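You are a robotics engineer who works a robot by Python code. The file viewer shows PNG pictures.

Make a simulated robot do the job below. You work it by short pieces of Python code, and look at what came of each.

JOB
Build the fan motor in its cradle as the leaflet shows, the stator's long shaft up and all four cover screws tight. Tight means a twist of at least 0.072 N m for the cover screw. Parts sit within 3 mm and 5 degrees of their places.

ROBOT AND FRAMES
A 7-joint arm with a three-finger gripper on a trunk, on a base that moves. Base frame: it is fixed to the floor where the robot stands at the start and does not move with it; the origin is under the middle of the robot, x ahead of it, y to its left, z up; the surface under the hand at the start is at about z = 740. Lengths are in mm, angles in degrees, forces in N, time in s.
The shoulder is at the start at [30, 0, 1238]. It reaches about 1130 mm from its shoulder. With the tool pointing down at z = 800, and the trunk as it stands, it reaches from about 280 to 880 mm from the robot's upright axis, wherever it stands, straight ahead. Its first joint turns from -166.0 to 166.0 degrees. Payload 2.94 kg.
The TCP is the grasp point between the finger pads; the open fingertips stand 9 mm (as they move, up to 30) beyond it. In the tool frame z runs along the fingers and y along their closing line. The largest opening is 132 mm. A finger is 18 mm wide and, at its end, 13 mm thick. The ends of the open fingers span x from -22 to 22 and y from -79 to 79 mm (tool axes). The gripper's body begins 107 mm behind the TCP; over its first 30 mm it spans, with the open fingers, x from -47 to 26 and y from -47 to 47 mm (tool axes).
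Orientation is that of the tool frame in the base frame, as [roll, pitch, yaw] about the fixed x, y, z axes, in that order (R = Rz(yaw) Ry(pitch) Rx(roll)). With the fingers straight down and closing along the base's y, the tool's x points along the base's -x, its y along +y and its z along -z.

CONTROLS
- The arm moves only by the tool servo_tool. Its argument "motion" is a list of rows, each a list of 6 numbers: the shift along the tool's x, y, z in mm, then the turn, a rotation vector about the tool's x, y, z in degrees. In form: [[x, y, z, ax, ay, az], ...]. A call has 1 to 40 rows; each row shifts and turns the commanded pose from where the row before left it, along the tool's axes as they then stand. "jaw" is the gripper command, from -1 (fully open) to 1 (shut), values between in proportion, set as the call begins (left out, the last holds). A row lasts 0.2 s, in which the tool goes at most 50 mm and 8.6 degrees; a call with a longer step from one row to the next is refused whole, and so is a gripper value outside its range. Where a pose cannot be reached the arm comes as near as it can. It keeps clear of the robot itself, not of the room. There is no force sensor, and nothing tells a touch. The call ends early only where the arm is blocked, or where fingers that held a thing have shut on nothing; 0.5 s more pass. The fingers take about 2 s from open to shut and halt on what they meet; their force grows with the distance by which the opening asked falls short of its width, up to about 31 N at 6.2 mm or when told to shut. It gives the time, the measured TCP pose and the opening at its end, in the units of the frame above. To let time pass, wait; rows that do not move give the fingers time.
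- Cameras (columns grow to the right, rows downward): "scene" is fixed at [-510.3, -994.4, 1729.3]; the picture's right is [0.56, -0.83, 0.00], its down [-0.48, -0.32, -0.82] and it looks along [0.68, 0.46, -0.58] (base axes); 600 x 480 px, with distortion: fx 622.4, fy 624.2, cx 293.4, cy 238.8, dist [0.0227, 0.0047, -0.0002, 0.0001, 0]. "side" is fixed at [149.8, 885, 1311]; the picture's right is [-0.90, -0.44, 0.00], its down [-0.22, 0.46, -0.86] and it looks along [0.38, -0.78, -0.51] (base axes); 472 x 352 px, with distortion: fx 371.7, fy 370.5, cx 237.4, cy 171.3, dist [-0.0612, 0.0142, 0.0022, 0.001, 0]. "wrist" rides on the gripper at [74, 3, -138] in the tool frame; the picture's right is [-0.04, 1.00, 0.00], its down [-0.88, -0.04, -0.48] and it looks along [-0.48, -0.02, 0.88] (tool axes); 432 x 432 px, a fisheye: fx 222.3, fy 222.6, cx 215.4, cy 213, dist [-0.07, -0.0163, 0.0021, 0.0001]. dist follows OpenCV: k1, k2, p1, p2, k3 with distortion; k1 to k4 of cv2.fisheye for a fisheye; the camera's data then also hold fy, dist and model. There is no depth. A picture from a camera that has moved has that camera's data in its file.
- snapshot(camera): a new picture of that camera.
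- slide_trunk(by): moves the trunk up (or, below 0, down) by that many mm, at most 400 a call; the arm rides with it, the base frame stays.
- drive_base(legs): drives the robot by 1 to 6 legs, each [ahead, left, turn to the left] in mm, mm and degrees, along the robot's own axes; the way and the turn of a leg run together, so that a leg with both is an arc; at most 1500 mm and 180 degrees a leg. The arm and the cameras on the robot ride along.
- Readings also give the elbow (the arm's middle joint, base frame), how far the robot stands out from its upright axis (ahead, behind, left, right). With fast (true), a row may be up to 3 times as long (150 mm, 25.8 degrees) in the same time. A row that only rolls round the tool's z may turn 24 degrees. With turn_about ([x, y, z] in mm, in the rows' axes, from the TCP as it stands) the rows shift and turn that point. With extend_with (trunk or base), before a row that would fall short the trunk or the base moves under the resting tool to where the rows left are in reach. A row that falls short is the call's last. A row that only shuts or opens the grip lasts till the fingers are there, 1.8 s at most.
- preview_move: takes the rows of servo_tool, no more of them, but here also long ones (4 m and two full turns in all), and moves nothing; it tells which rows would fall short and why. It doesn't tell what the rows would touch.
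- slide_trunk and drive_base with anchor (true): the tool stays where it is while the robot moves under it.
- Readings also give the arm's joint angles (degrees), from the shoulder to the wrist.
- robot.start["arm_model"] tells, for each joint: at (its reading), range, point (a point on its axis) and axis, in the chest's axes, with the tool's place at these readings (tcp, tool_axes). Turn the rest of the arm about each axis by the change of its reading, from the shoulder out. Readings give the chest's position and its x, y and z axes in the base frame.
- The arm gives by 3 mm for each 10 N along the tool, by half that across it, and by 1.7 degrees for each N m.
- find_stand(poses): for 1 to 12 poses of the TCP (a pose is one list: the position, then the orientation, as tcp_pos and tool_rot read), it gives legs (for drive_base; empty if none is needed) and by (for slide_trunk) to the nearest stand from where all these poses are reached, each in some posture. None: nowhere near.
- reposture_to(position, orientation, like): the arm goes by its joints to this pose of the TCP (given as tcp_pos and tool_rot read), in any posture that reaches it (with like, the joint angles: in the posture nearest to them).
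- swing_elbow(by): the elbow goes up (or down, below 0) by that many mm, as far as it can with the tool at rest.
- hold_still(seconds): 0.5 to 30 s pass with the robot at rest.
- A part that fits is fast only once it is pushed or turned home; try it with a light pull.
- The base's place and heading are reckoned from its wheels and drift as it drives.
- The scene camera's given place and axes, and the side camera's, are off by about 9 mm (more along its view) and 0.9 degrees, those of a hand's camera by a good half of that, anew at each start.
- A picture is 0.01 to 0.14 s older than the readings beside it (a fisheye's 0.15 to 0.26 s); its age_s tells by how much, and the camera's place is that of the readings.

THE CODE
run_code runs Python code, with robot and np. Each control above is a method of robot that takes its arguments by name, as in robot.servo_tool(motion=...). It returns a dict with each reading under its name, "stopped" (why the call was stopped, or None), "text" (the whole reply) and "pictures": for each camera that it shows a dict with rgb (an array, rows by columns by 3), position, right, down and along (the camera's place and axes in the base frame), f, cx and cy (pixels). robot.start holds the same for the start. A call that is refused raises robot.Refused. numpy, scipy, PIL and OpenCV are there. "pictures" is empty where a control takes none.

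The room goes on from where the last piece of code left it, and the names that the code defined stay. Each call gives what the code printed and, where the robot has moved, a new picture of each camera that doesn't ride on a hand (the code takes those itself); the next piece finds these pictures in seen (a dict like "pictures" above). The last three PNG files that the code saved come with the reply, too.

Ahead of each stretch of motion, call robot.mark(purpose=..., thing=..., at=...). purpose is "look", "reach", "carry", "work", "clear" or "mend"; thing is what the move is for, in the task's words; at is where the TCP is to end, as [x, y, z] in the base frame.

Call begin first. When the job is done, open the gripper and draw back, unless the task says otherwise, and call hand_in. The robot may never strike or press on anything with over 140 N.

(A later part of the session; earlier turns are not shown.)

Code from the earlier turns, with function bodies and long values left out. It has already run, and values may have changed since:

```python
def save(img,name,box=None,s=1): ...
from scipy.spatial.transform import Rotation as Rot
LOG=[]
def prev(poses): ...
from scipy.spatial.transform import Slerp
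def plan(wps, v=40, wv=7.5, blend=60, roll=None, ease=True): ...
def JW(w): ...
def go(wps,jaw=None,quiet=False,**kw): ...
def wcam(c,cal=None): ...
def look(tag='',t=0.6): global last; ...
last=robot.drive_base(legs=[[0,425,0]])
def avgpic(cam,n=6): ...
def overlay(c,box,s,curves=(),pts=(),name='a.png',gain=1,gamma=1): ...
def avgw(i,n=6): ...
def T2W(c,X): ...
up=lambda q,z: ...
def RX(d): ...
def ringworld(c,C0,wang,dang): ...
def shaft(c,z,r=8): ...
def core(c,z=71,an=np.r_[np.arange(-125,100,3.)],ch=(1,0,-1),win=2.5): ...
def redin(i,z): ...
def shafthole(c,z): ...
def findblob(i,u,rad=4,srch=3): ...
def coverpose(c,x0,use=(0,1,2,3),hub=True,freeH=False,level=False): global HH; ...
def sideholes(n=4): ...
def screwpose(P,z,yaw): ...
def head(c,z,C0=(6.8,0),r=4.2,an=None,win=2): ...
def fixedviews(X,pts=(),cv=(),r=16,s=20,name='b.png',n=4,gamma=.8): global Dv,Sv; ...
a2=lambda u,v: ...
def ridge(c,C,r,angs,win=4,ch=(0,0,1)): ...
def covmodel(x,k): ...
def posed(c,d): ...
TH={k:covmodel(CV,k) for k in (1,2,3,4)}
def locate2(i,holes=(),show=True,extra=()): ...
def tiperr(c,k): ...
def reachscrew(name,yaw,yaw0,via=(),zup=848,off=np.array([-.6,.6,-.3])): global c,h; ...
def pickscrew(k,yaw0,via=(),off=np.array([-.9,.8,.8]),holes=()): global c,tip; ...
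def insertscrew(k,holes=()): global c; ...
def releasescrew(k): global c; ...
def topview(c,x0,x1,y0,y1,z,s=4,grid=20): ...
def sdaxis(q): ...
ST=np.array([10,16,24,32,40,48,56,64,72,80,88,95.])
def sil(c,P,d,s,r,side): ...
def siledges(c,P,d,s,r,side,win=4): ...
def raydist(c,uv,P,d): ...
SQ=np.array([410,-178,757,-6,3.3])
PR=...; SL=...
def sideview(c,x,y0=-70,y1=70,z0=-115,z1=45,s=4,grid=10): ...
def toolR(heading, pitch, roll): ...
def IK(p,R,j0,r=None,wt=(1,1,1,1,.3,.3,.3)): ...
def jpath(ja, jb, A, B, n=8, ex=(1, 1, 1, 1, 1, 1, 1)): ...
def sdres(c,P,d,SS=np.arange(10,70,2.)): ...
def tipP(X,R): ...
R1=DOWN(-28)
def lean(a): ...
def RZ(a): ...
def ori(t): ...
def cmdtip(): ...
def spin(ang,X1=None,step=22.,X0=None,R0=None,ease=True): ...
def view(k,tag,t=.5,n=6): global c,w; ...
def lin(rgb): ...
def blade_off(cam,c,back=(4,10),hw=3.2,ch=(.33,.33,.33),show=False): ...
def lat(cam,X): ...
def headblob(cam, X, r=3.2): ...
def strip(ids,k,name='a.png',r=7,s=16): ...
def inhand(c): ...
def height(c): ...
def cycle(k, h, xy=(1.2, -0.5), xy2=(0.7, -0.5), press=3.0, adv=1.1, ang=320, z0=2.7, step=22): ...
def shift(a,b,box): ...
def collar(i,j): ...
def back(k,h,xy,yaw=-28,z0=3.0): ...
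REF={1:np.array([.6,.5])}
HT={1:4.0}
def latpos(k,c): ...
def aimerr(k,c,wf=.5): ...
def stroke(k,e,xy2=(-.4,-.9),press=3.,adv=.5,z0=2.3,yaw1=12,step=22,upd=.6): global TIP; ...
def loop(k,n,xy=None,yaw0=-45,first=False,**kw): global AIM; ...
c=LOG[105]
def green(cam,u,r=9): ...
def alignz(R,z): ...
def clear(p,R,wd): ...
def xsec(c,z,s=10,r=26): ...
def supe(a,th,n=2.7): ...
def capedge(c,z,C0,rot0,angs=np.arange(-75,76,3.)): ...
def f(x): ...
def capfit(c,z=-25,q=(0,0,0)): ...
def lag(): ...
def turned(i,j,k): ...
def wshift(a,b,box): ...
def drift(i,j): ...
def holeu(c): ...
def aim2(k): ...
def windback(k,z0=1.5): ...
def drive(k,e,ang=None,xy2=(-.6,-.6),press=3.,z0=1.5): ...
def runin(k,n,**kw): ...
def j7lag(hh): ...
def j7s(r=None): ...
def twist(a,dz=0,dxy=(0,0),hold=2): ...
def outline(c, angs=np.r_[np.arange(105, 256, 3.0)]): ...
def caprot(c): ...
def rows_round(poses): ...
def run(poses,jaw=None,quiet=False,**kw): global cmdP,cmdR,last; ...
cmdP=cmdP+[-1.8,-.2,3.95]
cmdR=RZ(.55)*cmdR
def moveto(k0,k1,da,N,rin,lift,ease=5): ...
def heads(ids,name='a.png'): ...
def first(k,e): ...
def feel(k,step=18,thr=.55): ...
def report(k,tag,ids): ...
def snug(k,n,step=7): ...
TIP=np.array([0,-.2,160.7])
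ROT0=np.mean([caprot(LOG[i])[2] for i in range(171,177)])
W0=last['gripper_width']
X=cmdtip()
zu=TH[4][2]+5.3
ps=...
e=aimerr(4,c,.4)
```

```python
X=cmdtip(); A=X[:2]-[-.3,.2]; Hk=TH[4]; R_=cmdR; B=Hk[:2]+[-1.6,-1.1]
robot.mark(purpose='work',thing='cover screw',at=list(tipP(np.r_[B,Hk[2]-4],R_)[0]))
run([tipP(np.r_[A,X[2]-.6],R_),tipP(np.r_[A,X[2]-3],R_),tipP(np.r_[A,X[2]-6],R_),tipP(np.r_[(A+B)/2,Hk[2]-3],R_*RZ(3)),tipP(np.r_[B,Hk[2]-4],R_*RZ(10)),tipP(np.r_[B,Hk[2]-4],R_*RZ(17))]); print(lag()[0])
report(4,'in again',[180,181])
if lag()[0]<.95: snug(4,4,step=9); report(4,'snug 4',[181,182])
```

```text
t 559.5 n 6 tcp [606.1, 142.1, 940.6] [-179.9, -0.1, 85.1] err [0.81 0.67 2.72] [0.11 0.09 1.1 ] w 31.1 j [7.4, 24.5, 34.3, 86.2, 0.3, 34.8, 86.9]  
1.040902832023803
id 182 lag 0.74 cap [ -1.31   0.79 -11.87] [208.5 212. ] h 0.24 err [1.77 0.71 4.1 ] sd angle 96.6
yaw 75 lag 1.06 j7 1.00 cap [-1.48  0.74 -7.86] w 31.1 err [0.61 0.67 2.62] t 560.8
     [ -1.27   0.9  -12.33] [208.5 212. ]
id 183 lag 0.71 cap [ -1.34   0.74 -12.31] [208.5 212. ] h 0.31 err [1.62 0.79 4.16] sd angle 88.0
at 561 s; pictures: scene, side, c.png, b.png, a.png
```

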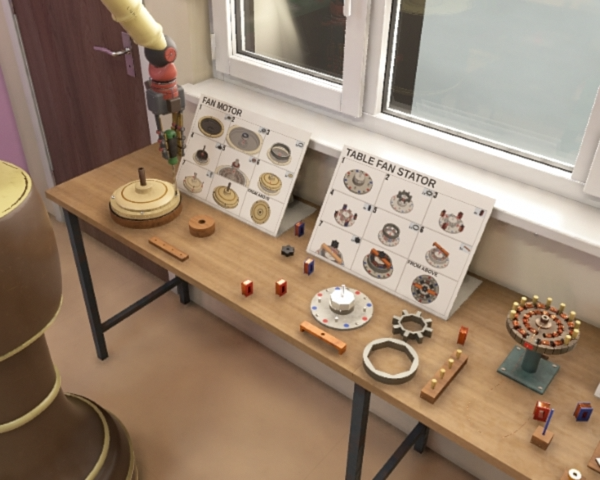

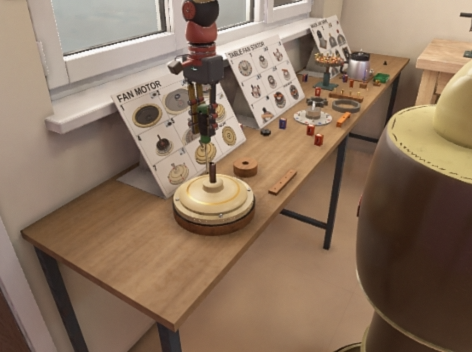

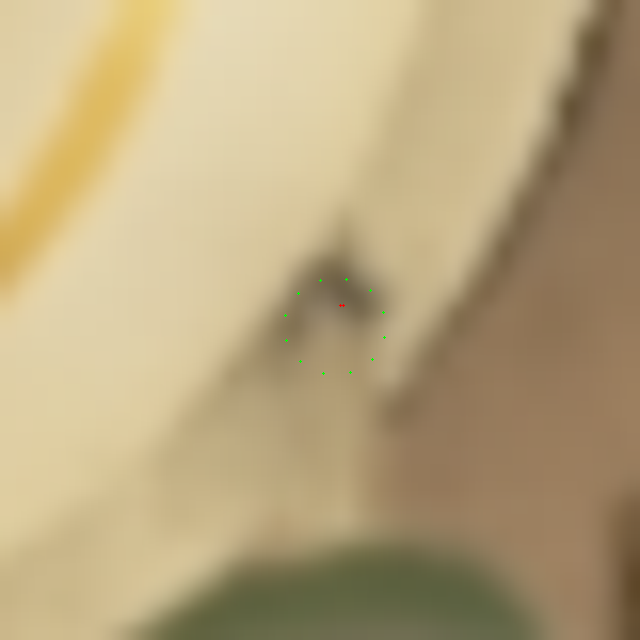

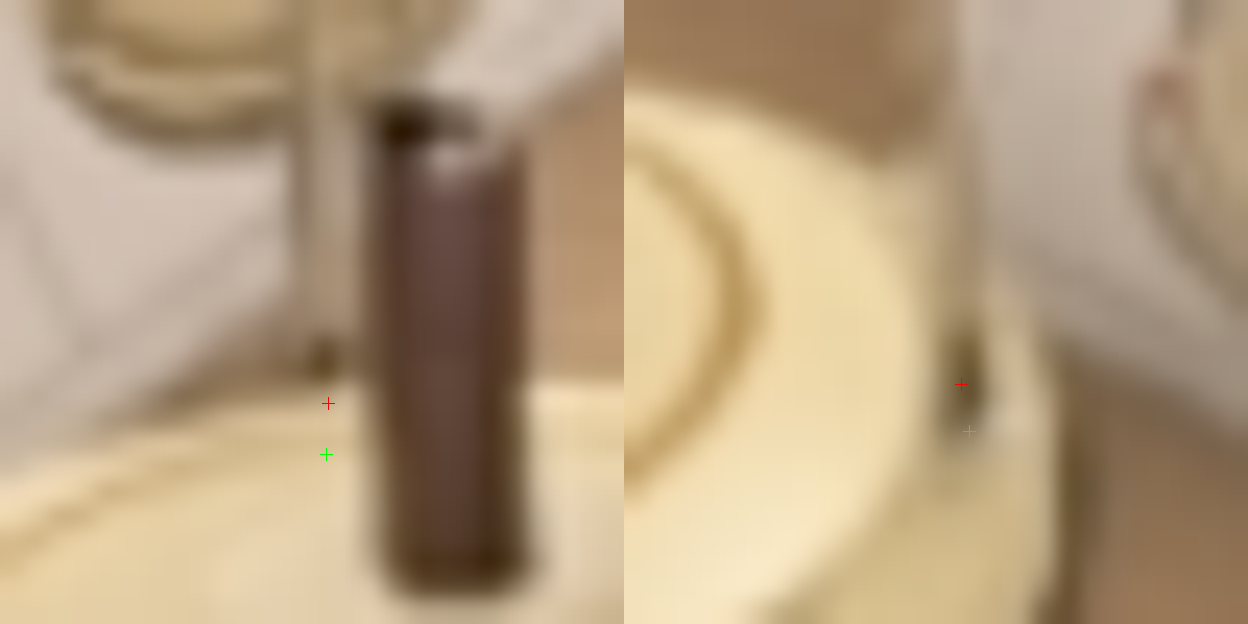

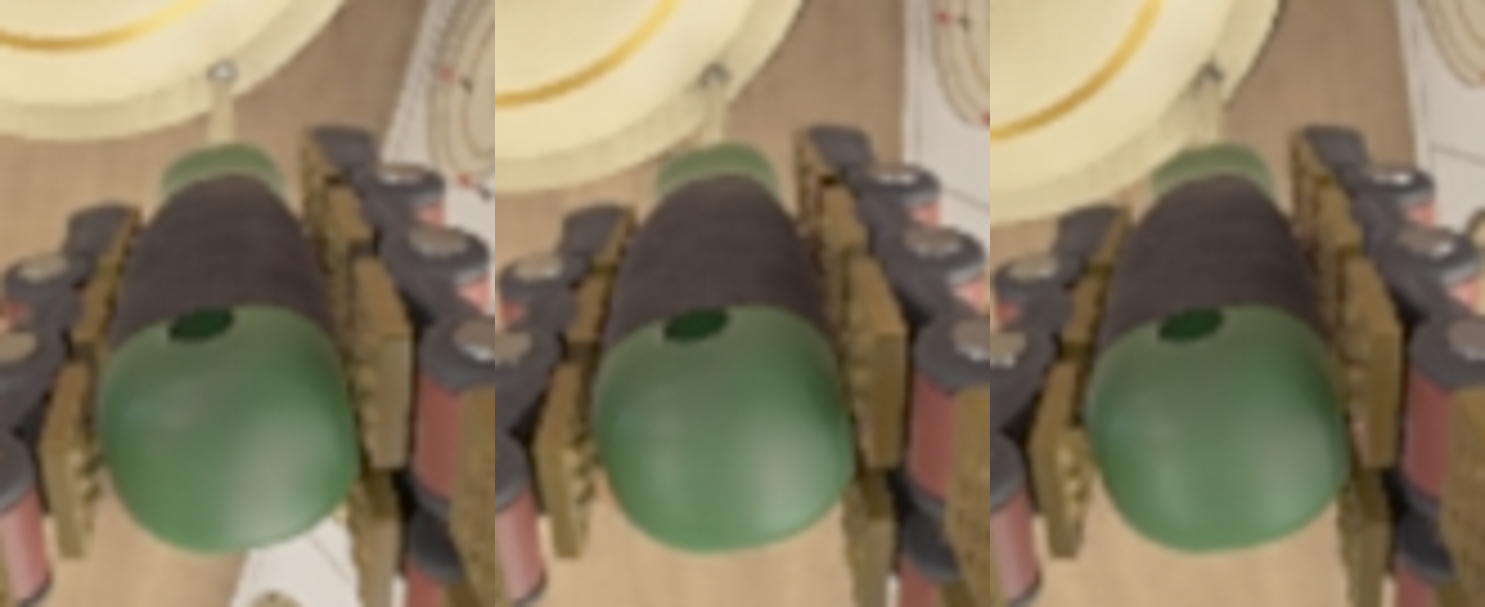

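```python
DONE=[1,2,3,4]
RP=toolR(-4.9,4.5,14); GP2=np.array([456.,-183.9,759.5]); sl2=Slerp([0,1],Rot.concatenate([RP,R1]))
X=cmdtip(); R_=cmdR*RZ(-3); ex=(R1.inv()*R_).as_rotvec(degrees=True); print(ex)
def ori2(t): return lean(14*np.sin(np.pi*t))*sl2(t)*Rot.from_rotvec(ex*t**1.3,degrees=True)
tp=np.array([[612,-195,790],[595,-150,822],[582,-70,838],[588,40,838],[X[0],X[1]-3,815]])
P0_,R0_=cmdP.copy(),cmdR
pre=[tipP(X+[0,0,1],R_),tipP(X+[0,0,5],R_),tipP(X+[0,0,13],R_)]
cmdP,cmdR=pre[-1]
WS=[tipP([np.interp(t,np.linspace(0,1,5),tp[:,k_]) for k_ in range(3)],ori2(t)) for t in np.arange(8,0,-1)/8]+[(GP2+[-3,0,45],RP),(GP2+[0,0,8],RP)]
ps=pre+plan(WS,v=[24]+[38]*8+[16],wv=7,blend=[15]+[60]*7+[25]); cmdP,cmdR=P0_,R0_
j=np.array(last['joint angles'])
for p,R in ps[::2]:
    j,e=IK(p,R,j); print(p.round(),'tip',(p+R.apply(TIP)).round(),'body',(p+R.apply([[-47,-47,-107],[-47,47,-107]])).round().ravel(),j.round(),round(e,1))
t_=prev(ps+[(GP2,RP)]); print(len(ps),t_)
if t_.startswith('every'):
    robot.mark(purpose='carry',thing='screwdriver',at=list(GP2))
    run(ps); c=look('over its place',.5); avgw(c['id'],3); w=wcam(c); P,d=sdaxis(SQ)
    overlay(w,(0,0,432,432),2.5,[sil(w,P,d,ST,PR,1),sil(w,P,d,ST,PR,-1),P+np.outer([0,105,130,160,SL],d)],name='a.png')
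```

```text
[   0.   -0. -106.]
[605. 141. 939.] tip [605. 141. 778.] body [ 550.  105. 1046.  641.   86. 1046.] [ 7. 25. 34. 86.  0. 35. 94.] 0.0
[605. 141. 951.] tip [605. 141. 790.] body [ 550.  105. 1058.  641.   86. 1058.] [ 7. 24. 34. 86.  0. 36. 94.] 0.0
[599. 130. 977.] tip [602. 131. 816.] body [ 540.   95. 1083.  632.   73. 1084.] [ 9. 21. 34. 88.  1. 36. 93.] 0.0
[572.  90. 983.] tip [597.  94. 825.] body [ 494.   65. 1079.  578.   26. 1091.] [15. 14. 36. 97.  9. 25. 91.] 0.0
[543.  50. 987.] tip [591.  56. 834.] body [ 449.   35. 1069.  523.  -20. 1090.] [ 22.   9.  39. 103.  32.  17.  72.] 0.0
[518.   7. 982.] tip [587.  14. 837.] body [ 412.    5. 1050.  471.  -63. 1076.] [ 31.   5.  45. 105.  74.  16.  34.] 0.0
[494. -36. 970.] tip [584. -32. 838.] body [ 380.  -25. 1022.  424. -104. 1050.] [ 40.   5.  49. 106. 105.  23.   6.] 0.0
[474. -76. 952.] tip [584. -77. 836.] body [ 355.  -50.  987.  382. -136. 1013.] [ 48.   9.  52. 105. 118.  36.  -6.] 0.0
[ 461. -108.  923.] tip [ 590. -117.  828.] body [ 342.  -70.  938.  353. -160.  962.] [ 56.  17.  56. 101. 124.  50. -11.] 0.0
[ 452. -140.  883.] tip [ 598. -155.  817.] body [ 335.  -93.  874.  335. -184.  895.] [ 62.  30.  58.  92. 124.  66. -14.] 0.0
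[ 451. -167.  830.] tip [ 608. -183.  800.] body [ 340. -120.  795.  334. -212.  816.] [ 66.  48.  57.  78. 120.  81. -15.] 0.0
[ 454. -184.  790.] tip [ 614. -197.  778.] body [ 346. -140.  742.  340. -231.  765.] [ 67.  60.  54.  67. 117.  86. -15.] 0.0
[ 456. -184.  768.] tip [ 616. -197.  755.] body [ 348. -140.  719.  342. -231.  742.] [ 67.  64.  53.  64. 117.  86. -15.] 0.0
25 every row is in reach
t 567.5 n 25 tcp [454.8, -183.3, 768.2] [108.6, -75.1, 66.9] err [-1.15  0.63  0.73] [-0.14  0.22 -0.17] w 31.1 j [66.9, 51.6, 82.0, 38.5, 117.1, 81.8, -7.2]  
snap 184 over its place [ 456.1  -182.7   768.56] [108.61 -75.17  66.75] read ([454.9, -183.4, 768.2], [108.5, -75.2, 66.9]) w 31.1
at 568 s; pictures: scene, side, a.png
```

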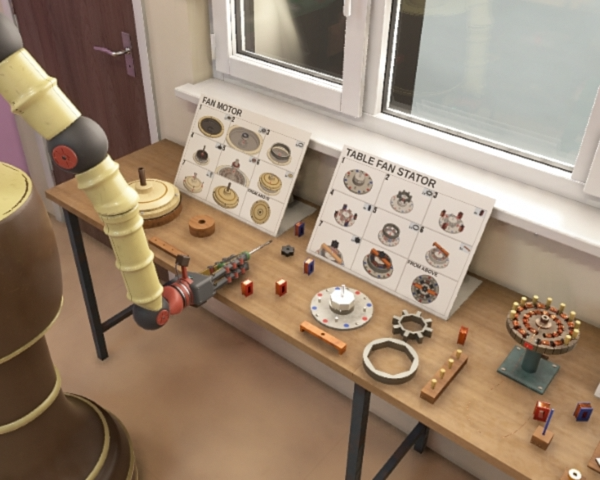

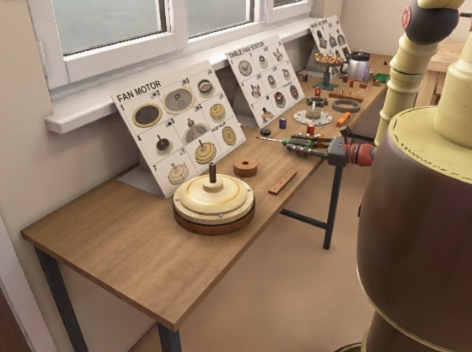

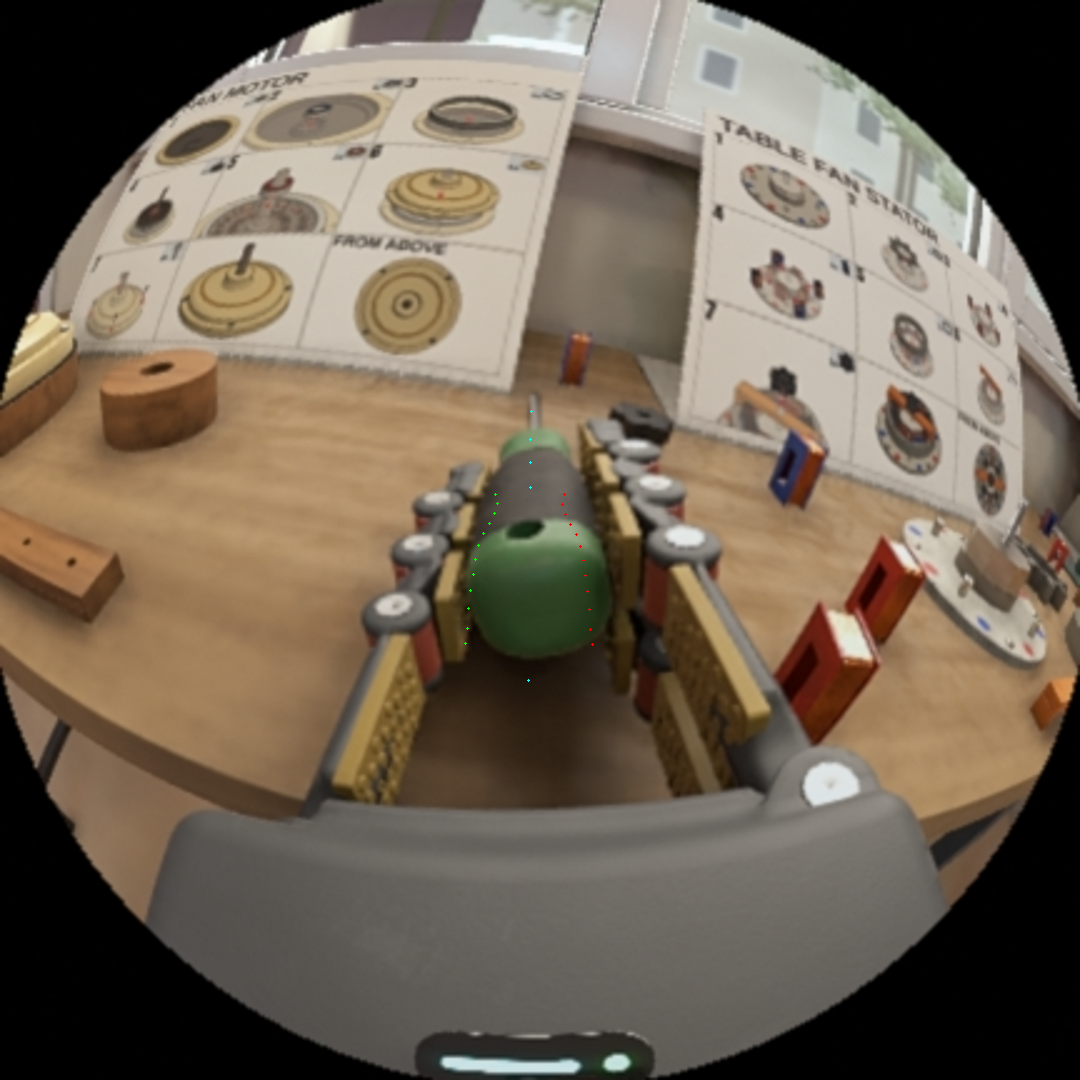

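```python
robot.mark(purpose='carry',thing='screwdriver',at=list(GP2+[0,0,-.8]))
run([(GP2+[0,0,z],RP) for z in (4,1,-.8)])
robot.mark(purpose='clear',thing='screwdriver',at=list(cmdP))
run([(cmdP.copy(),cmdR)]*2,jaw=JW(42))
c=look('let go',.8); avgw(c['id'],3); w=wcam(c)
print(capfit(c,q=(-5,0,-5)))
save(np.hstack([overlay(LOG[i],(150,135,280,295),3.8,name=None,gamma=.8) for i in (84,184,185)]),'a.png')
```

```text
t 568.9 n 3 tcp [456.3, -181.7, 760.4] [107.5, -75.1, 68.0] err [0.34 2.16 1.74] [-0.25 -0.04 -0.14] w 31.1 j [66.9, 53.7, 81.1, 37.3, 117.1, 82.1, -7.4]  
t 569.9 n 2 tcp [457.1, -183.0, 759.0] [108.0, -75.3, 67.6] err [1.14 0.86 0.34] [-0.01 -0.   -0.05] w 42.2 j [66.9, 53.9, 81.0, 37.3, 117.0, 82.1, -7.1]  
snap 185 let go [ 456.92 -181.65  758.48] [107.85 -75.34  67.63] read ([457.1, -183.0, 759.0], [108.0, -75.3, 67.5]) w 42.2
[-8.86 -1.58  5.68]
at 571 s; pictures: scene, side, a.png
```

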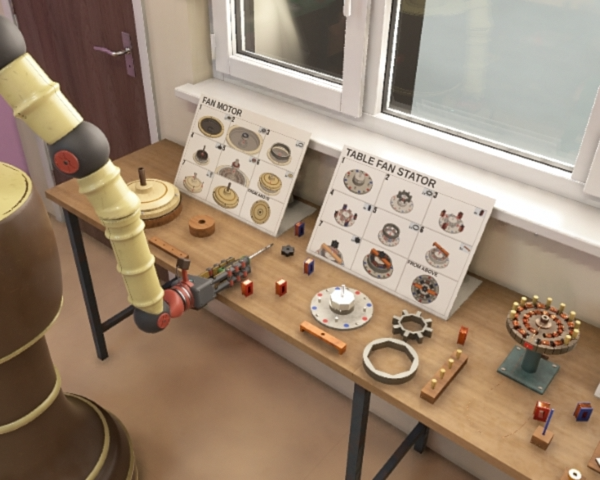

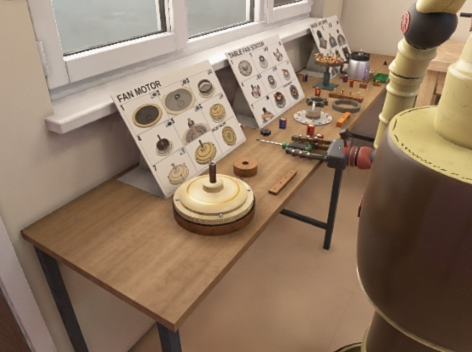

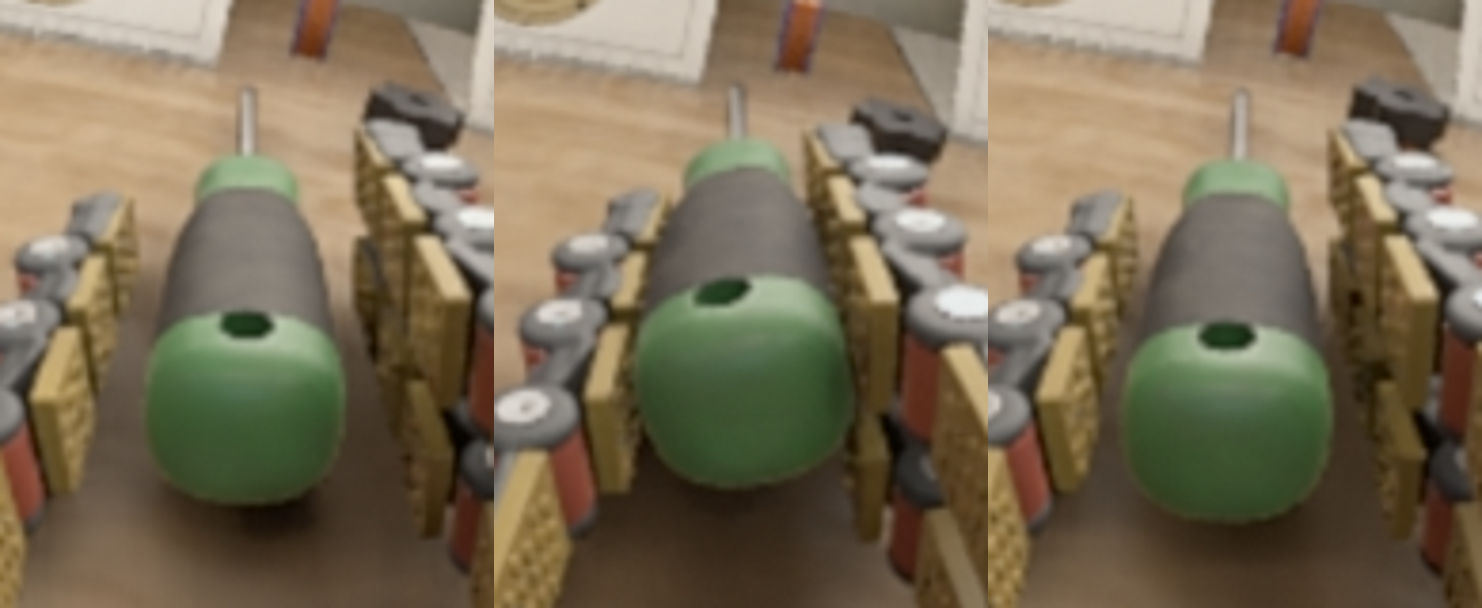

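```python
print(cmdP, last['tcp_pos'] if 'tcp_pos' in last else last.keys())
W=[(cmdP+np.array([-3,2,50]),cmdR),(cmdP+np.array([-50,5,170]),cmdR)]
print(prev(plan(W)))
```

```text
[ 455.96 -183.86  758.66] [457.1, -183.0, 759.0]
every row is in reach
at 571 s; pictures: scene, side
```

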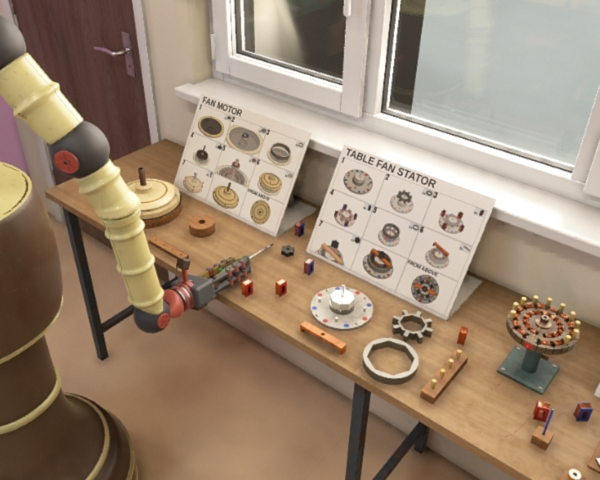

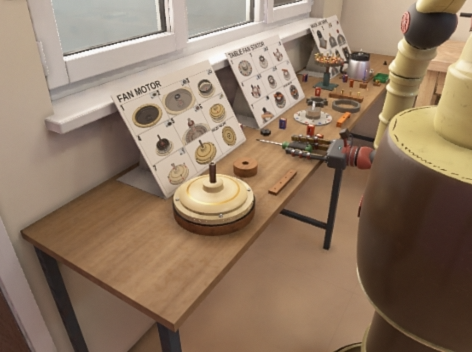

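```python
W=[(cmdP+np.array([-2,1.5,55]),cmdR),(cmdP+np.array([-50,5,170]),cmdR)]
robot.mark(purpose='clear',thing='screwdriver',at=[float(v) for v in W[-1][0]])
r=go(W,jaw=JW(85),v=[22,40],blend=20)
print(last['gripper_width'], last['stopped'])
```

```text
t 572.5 n 7 tcp [407.3, -179.6, 927.7] [108.7, -75.4, 66.8] err [ 1.3  -0.79 -0.96] [ 0.15  0.12 -0.18] w 85.3 j [73.3, 18.3, 87.9, 63.5, 110.3, 81.7, -4.4]  
85.3 None
at 572 s; pictures: scene, side
```

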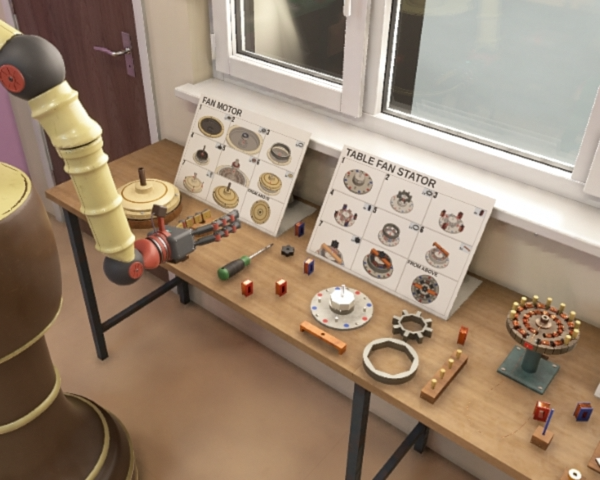

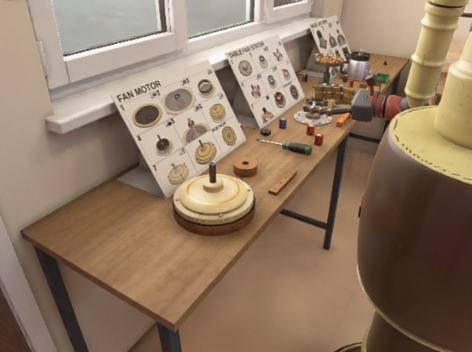

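```python
from PIL import Image
def avg_(cam,n=6):
    return np.mean([robot.snapshot(camera=cam)['pictures'][cam]['rgb'].astype(float) for _ in range(n)],0)
for cam,box,s in (('scene',(100,130,600,480),2),('side',(150,40,400,250),4)):
    a=robot.start['pictures'][cam]['rgb']; b=avg_(cam).clip(0,255).astype(np.uint8)
    ims=[Image.fromarray(np.asarray(x,np.uint8)).crop(box) for x in (a,b)]
    ims=[i.resize((i.width*s,i.height*s),Image.LANCZOS) for i in ims]
    o=Image.new('RGB',(ims[0].width*2,ims[0].height)); o.paste(ims[0],(0,0)); o.paste(ims[1],(ims[0].width,0)); o.save(f'final_{cam}.png')
```

```text
at 572 s; pictures: final_scene.png, final_side.png
```

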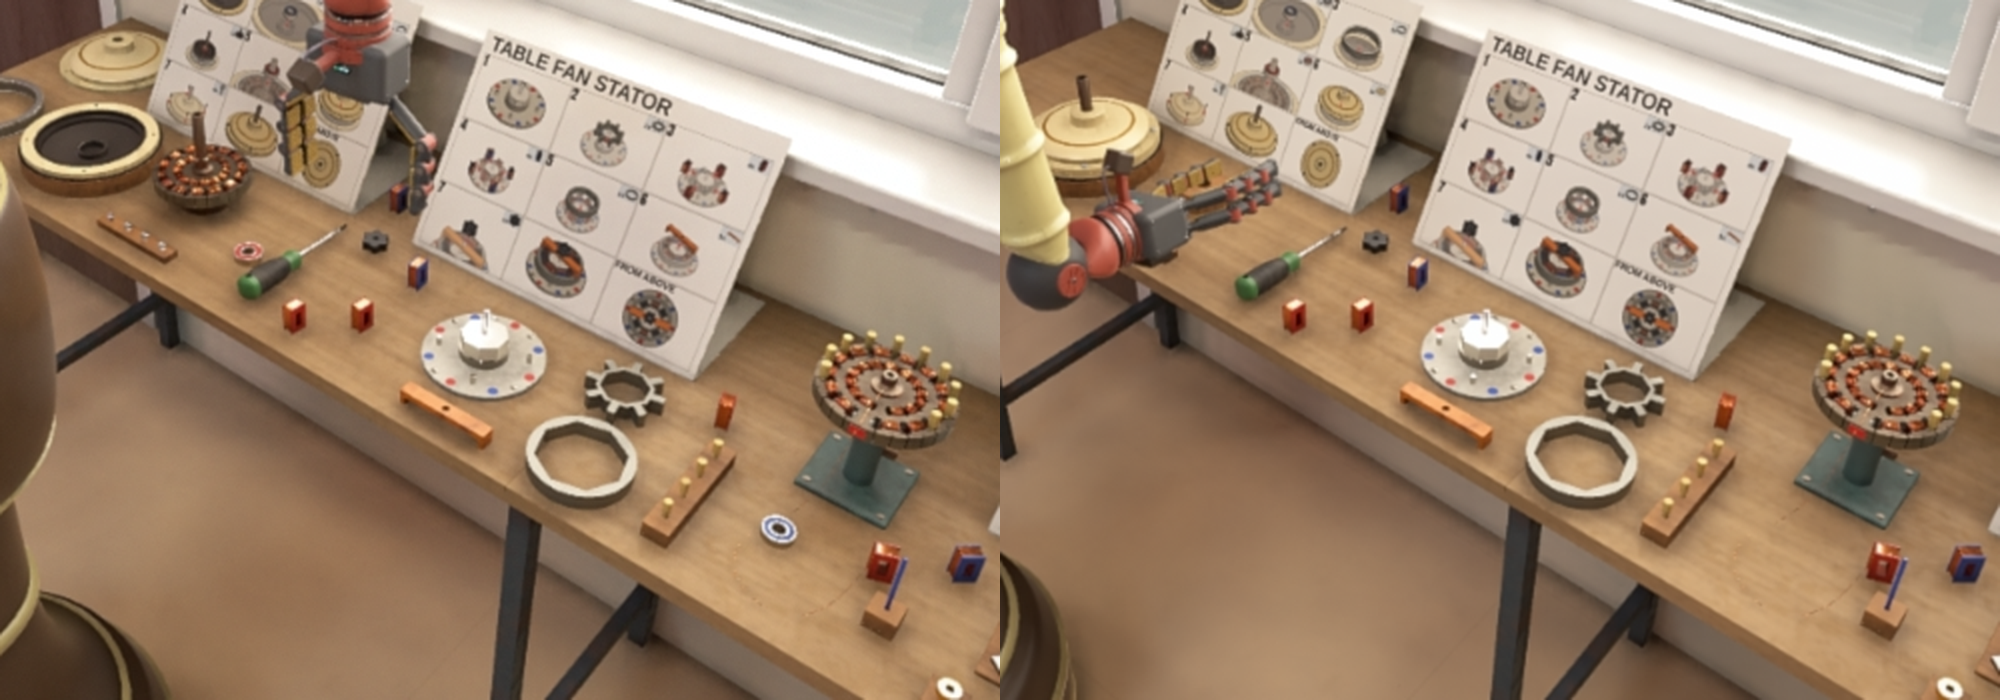

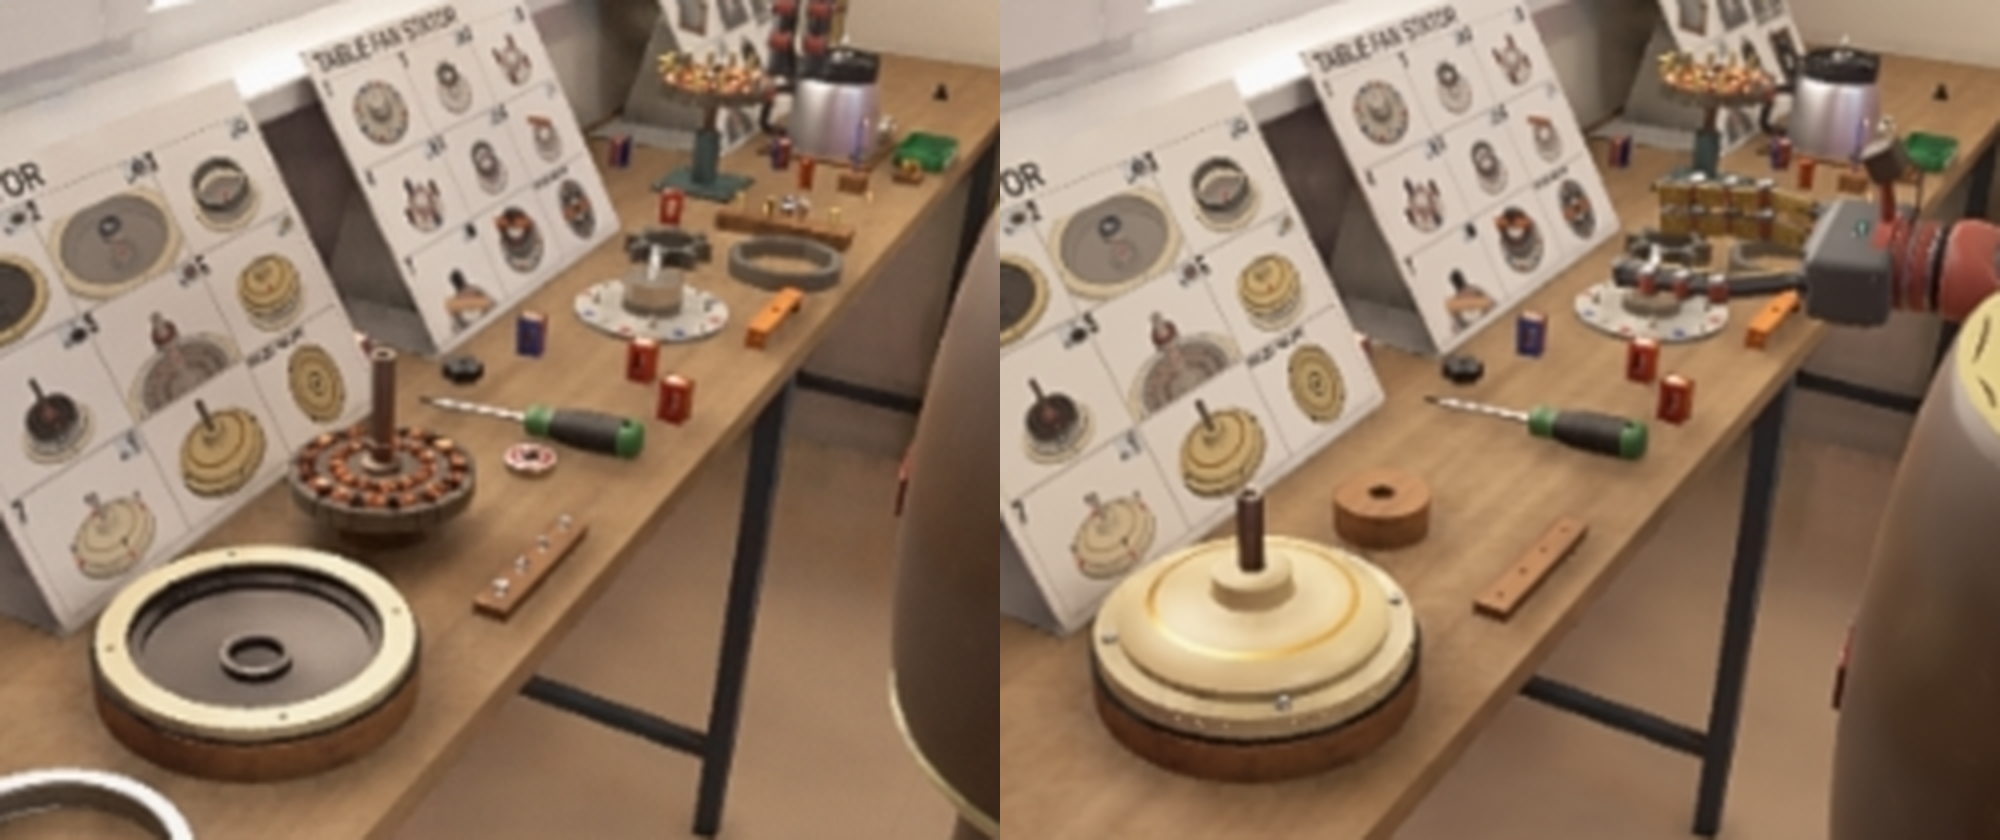

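Request:
hand_in()

```text
Handed in.
```

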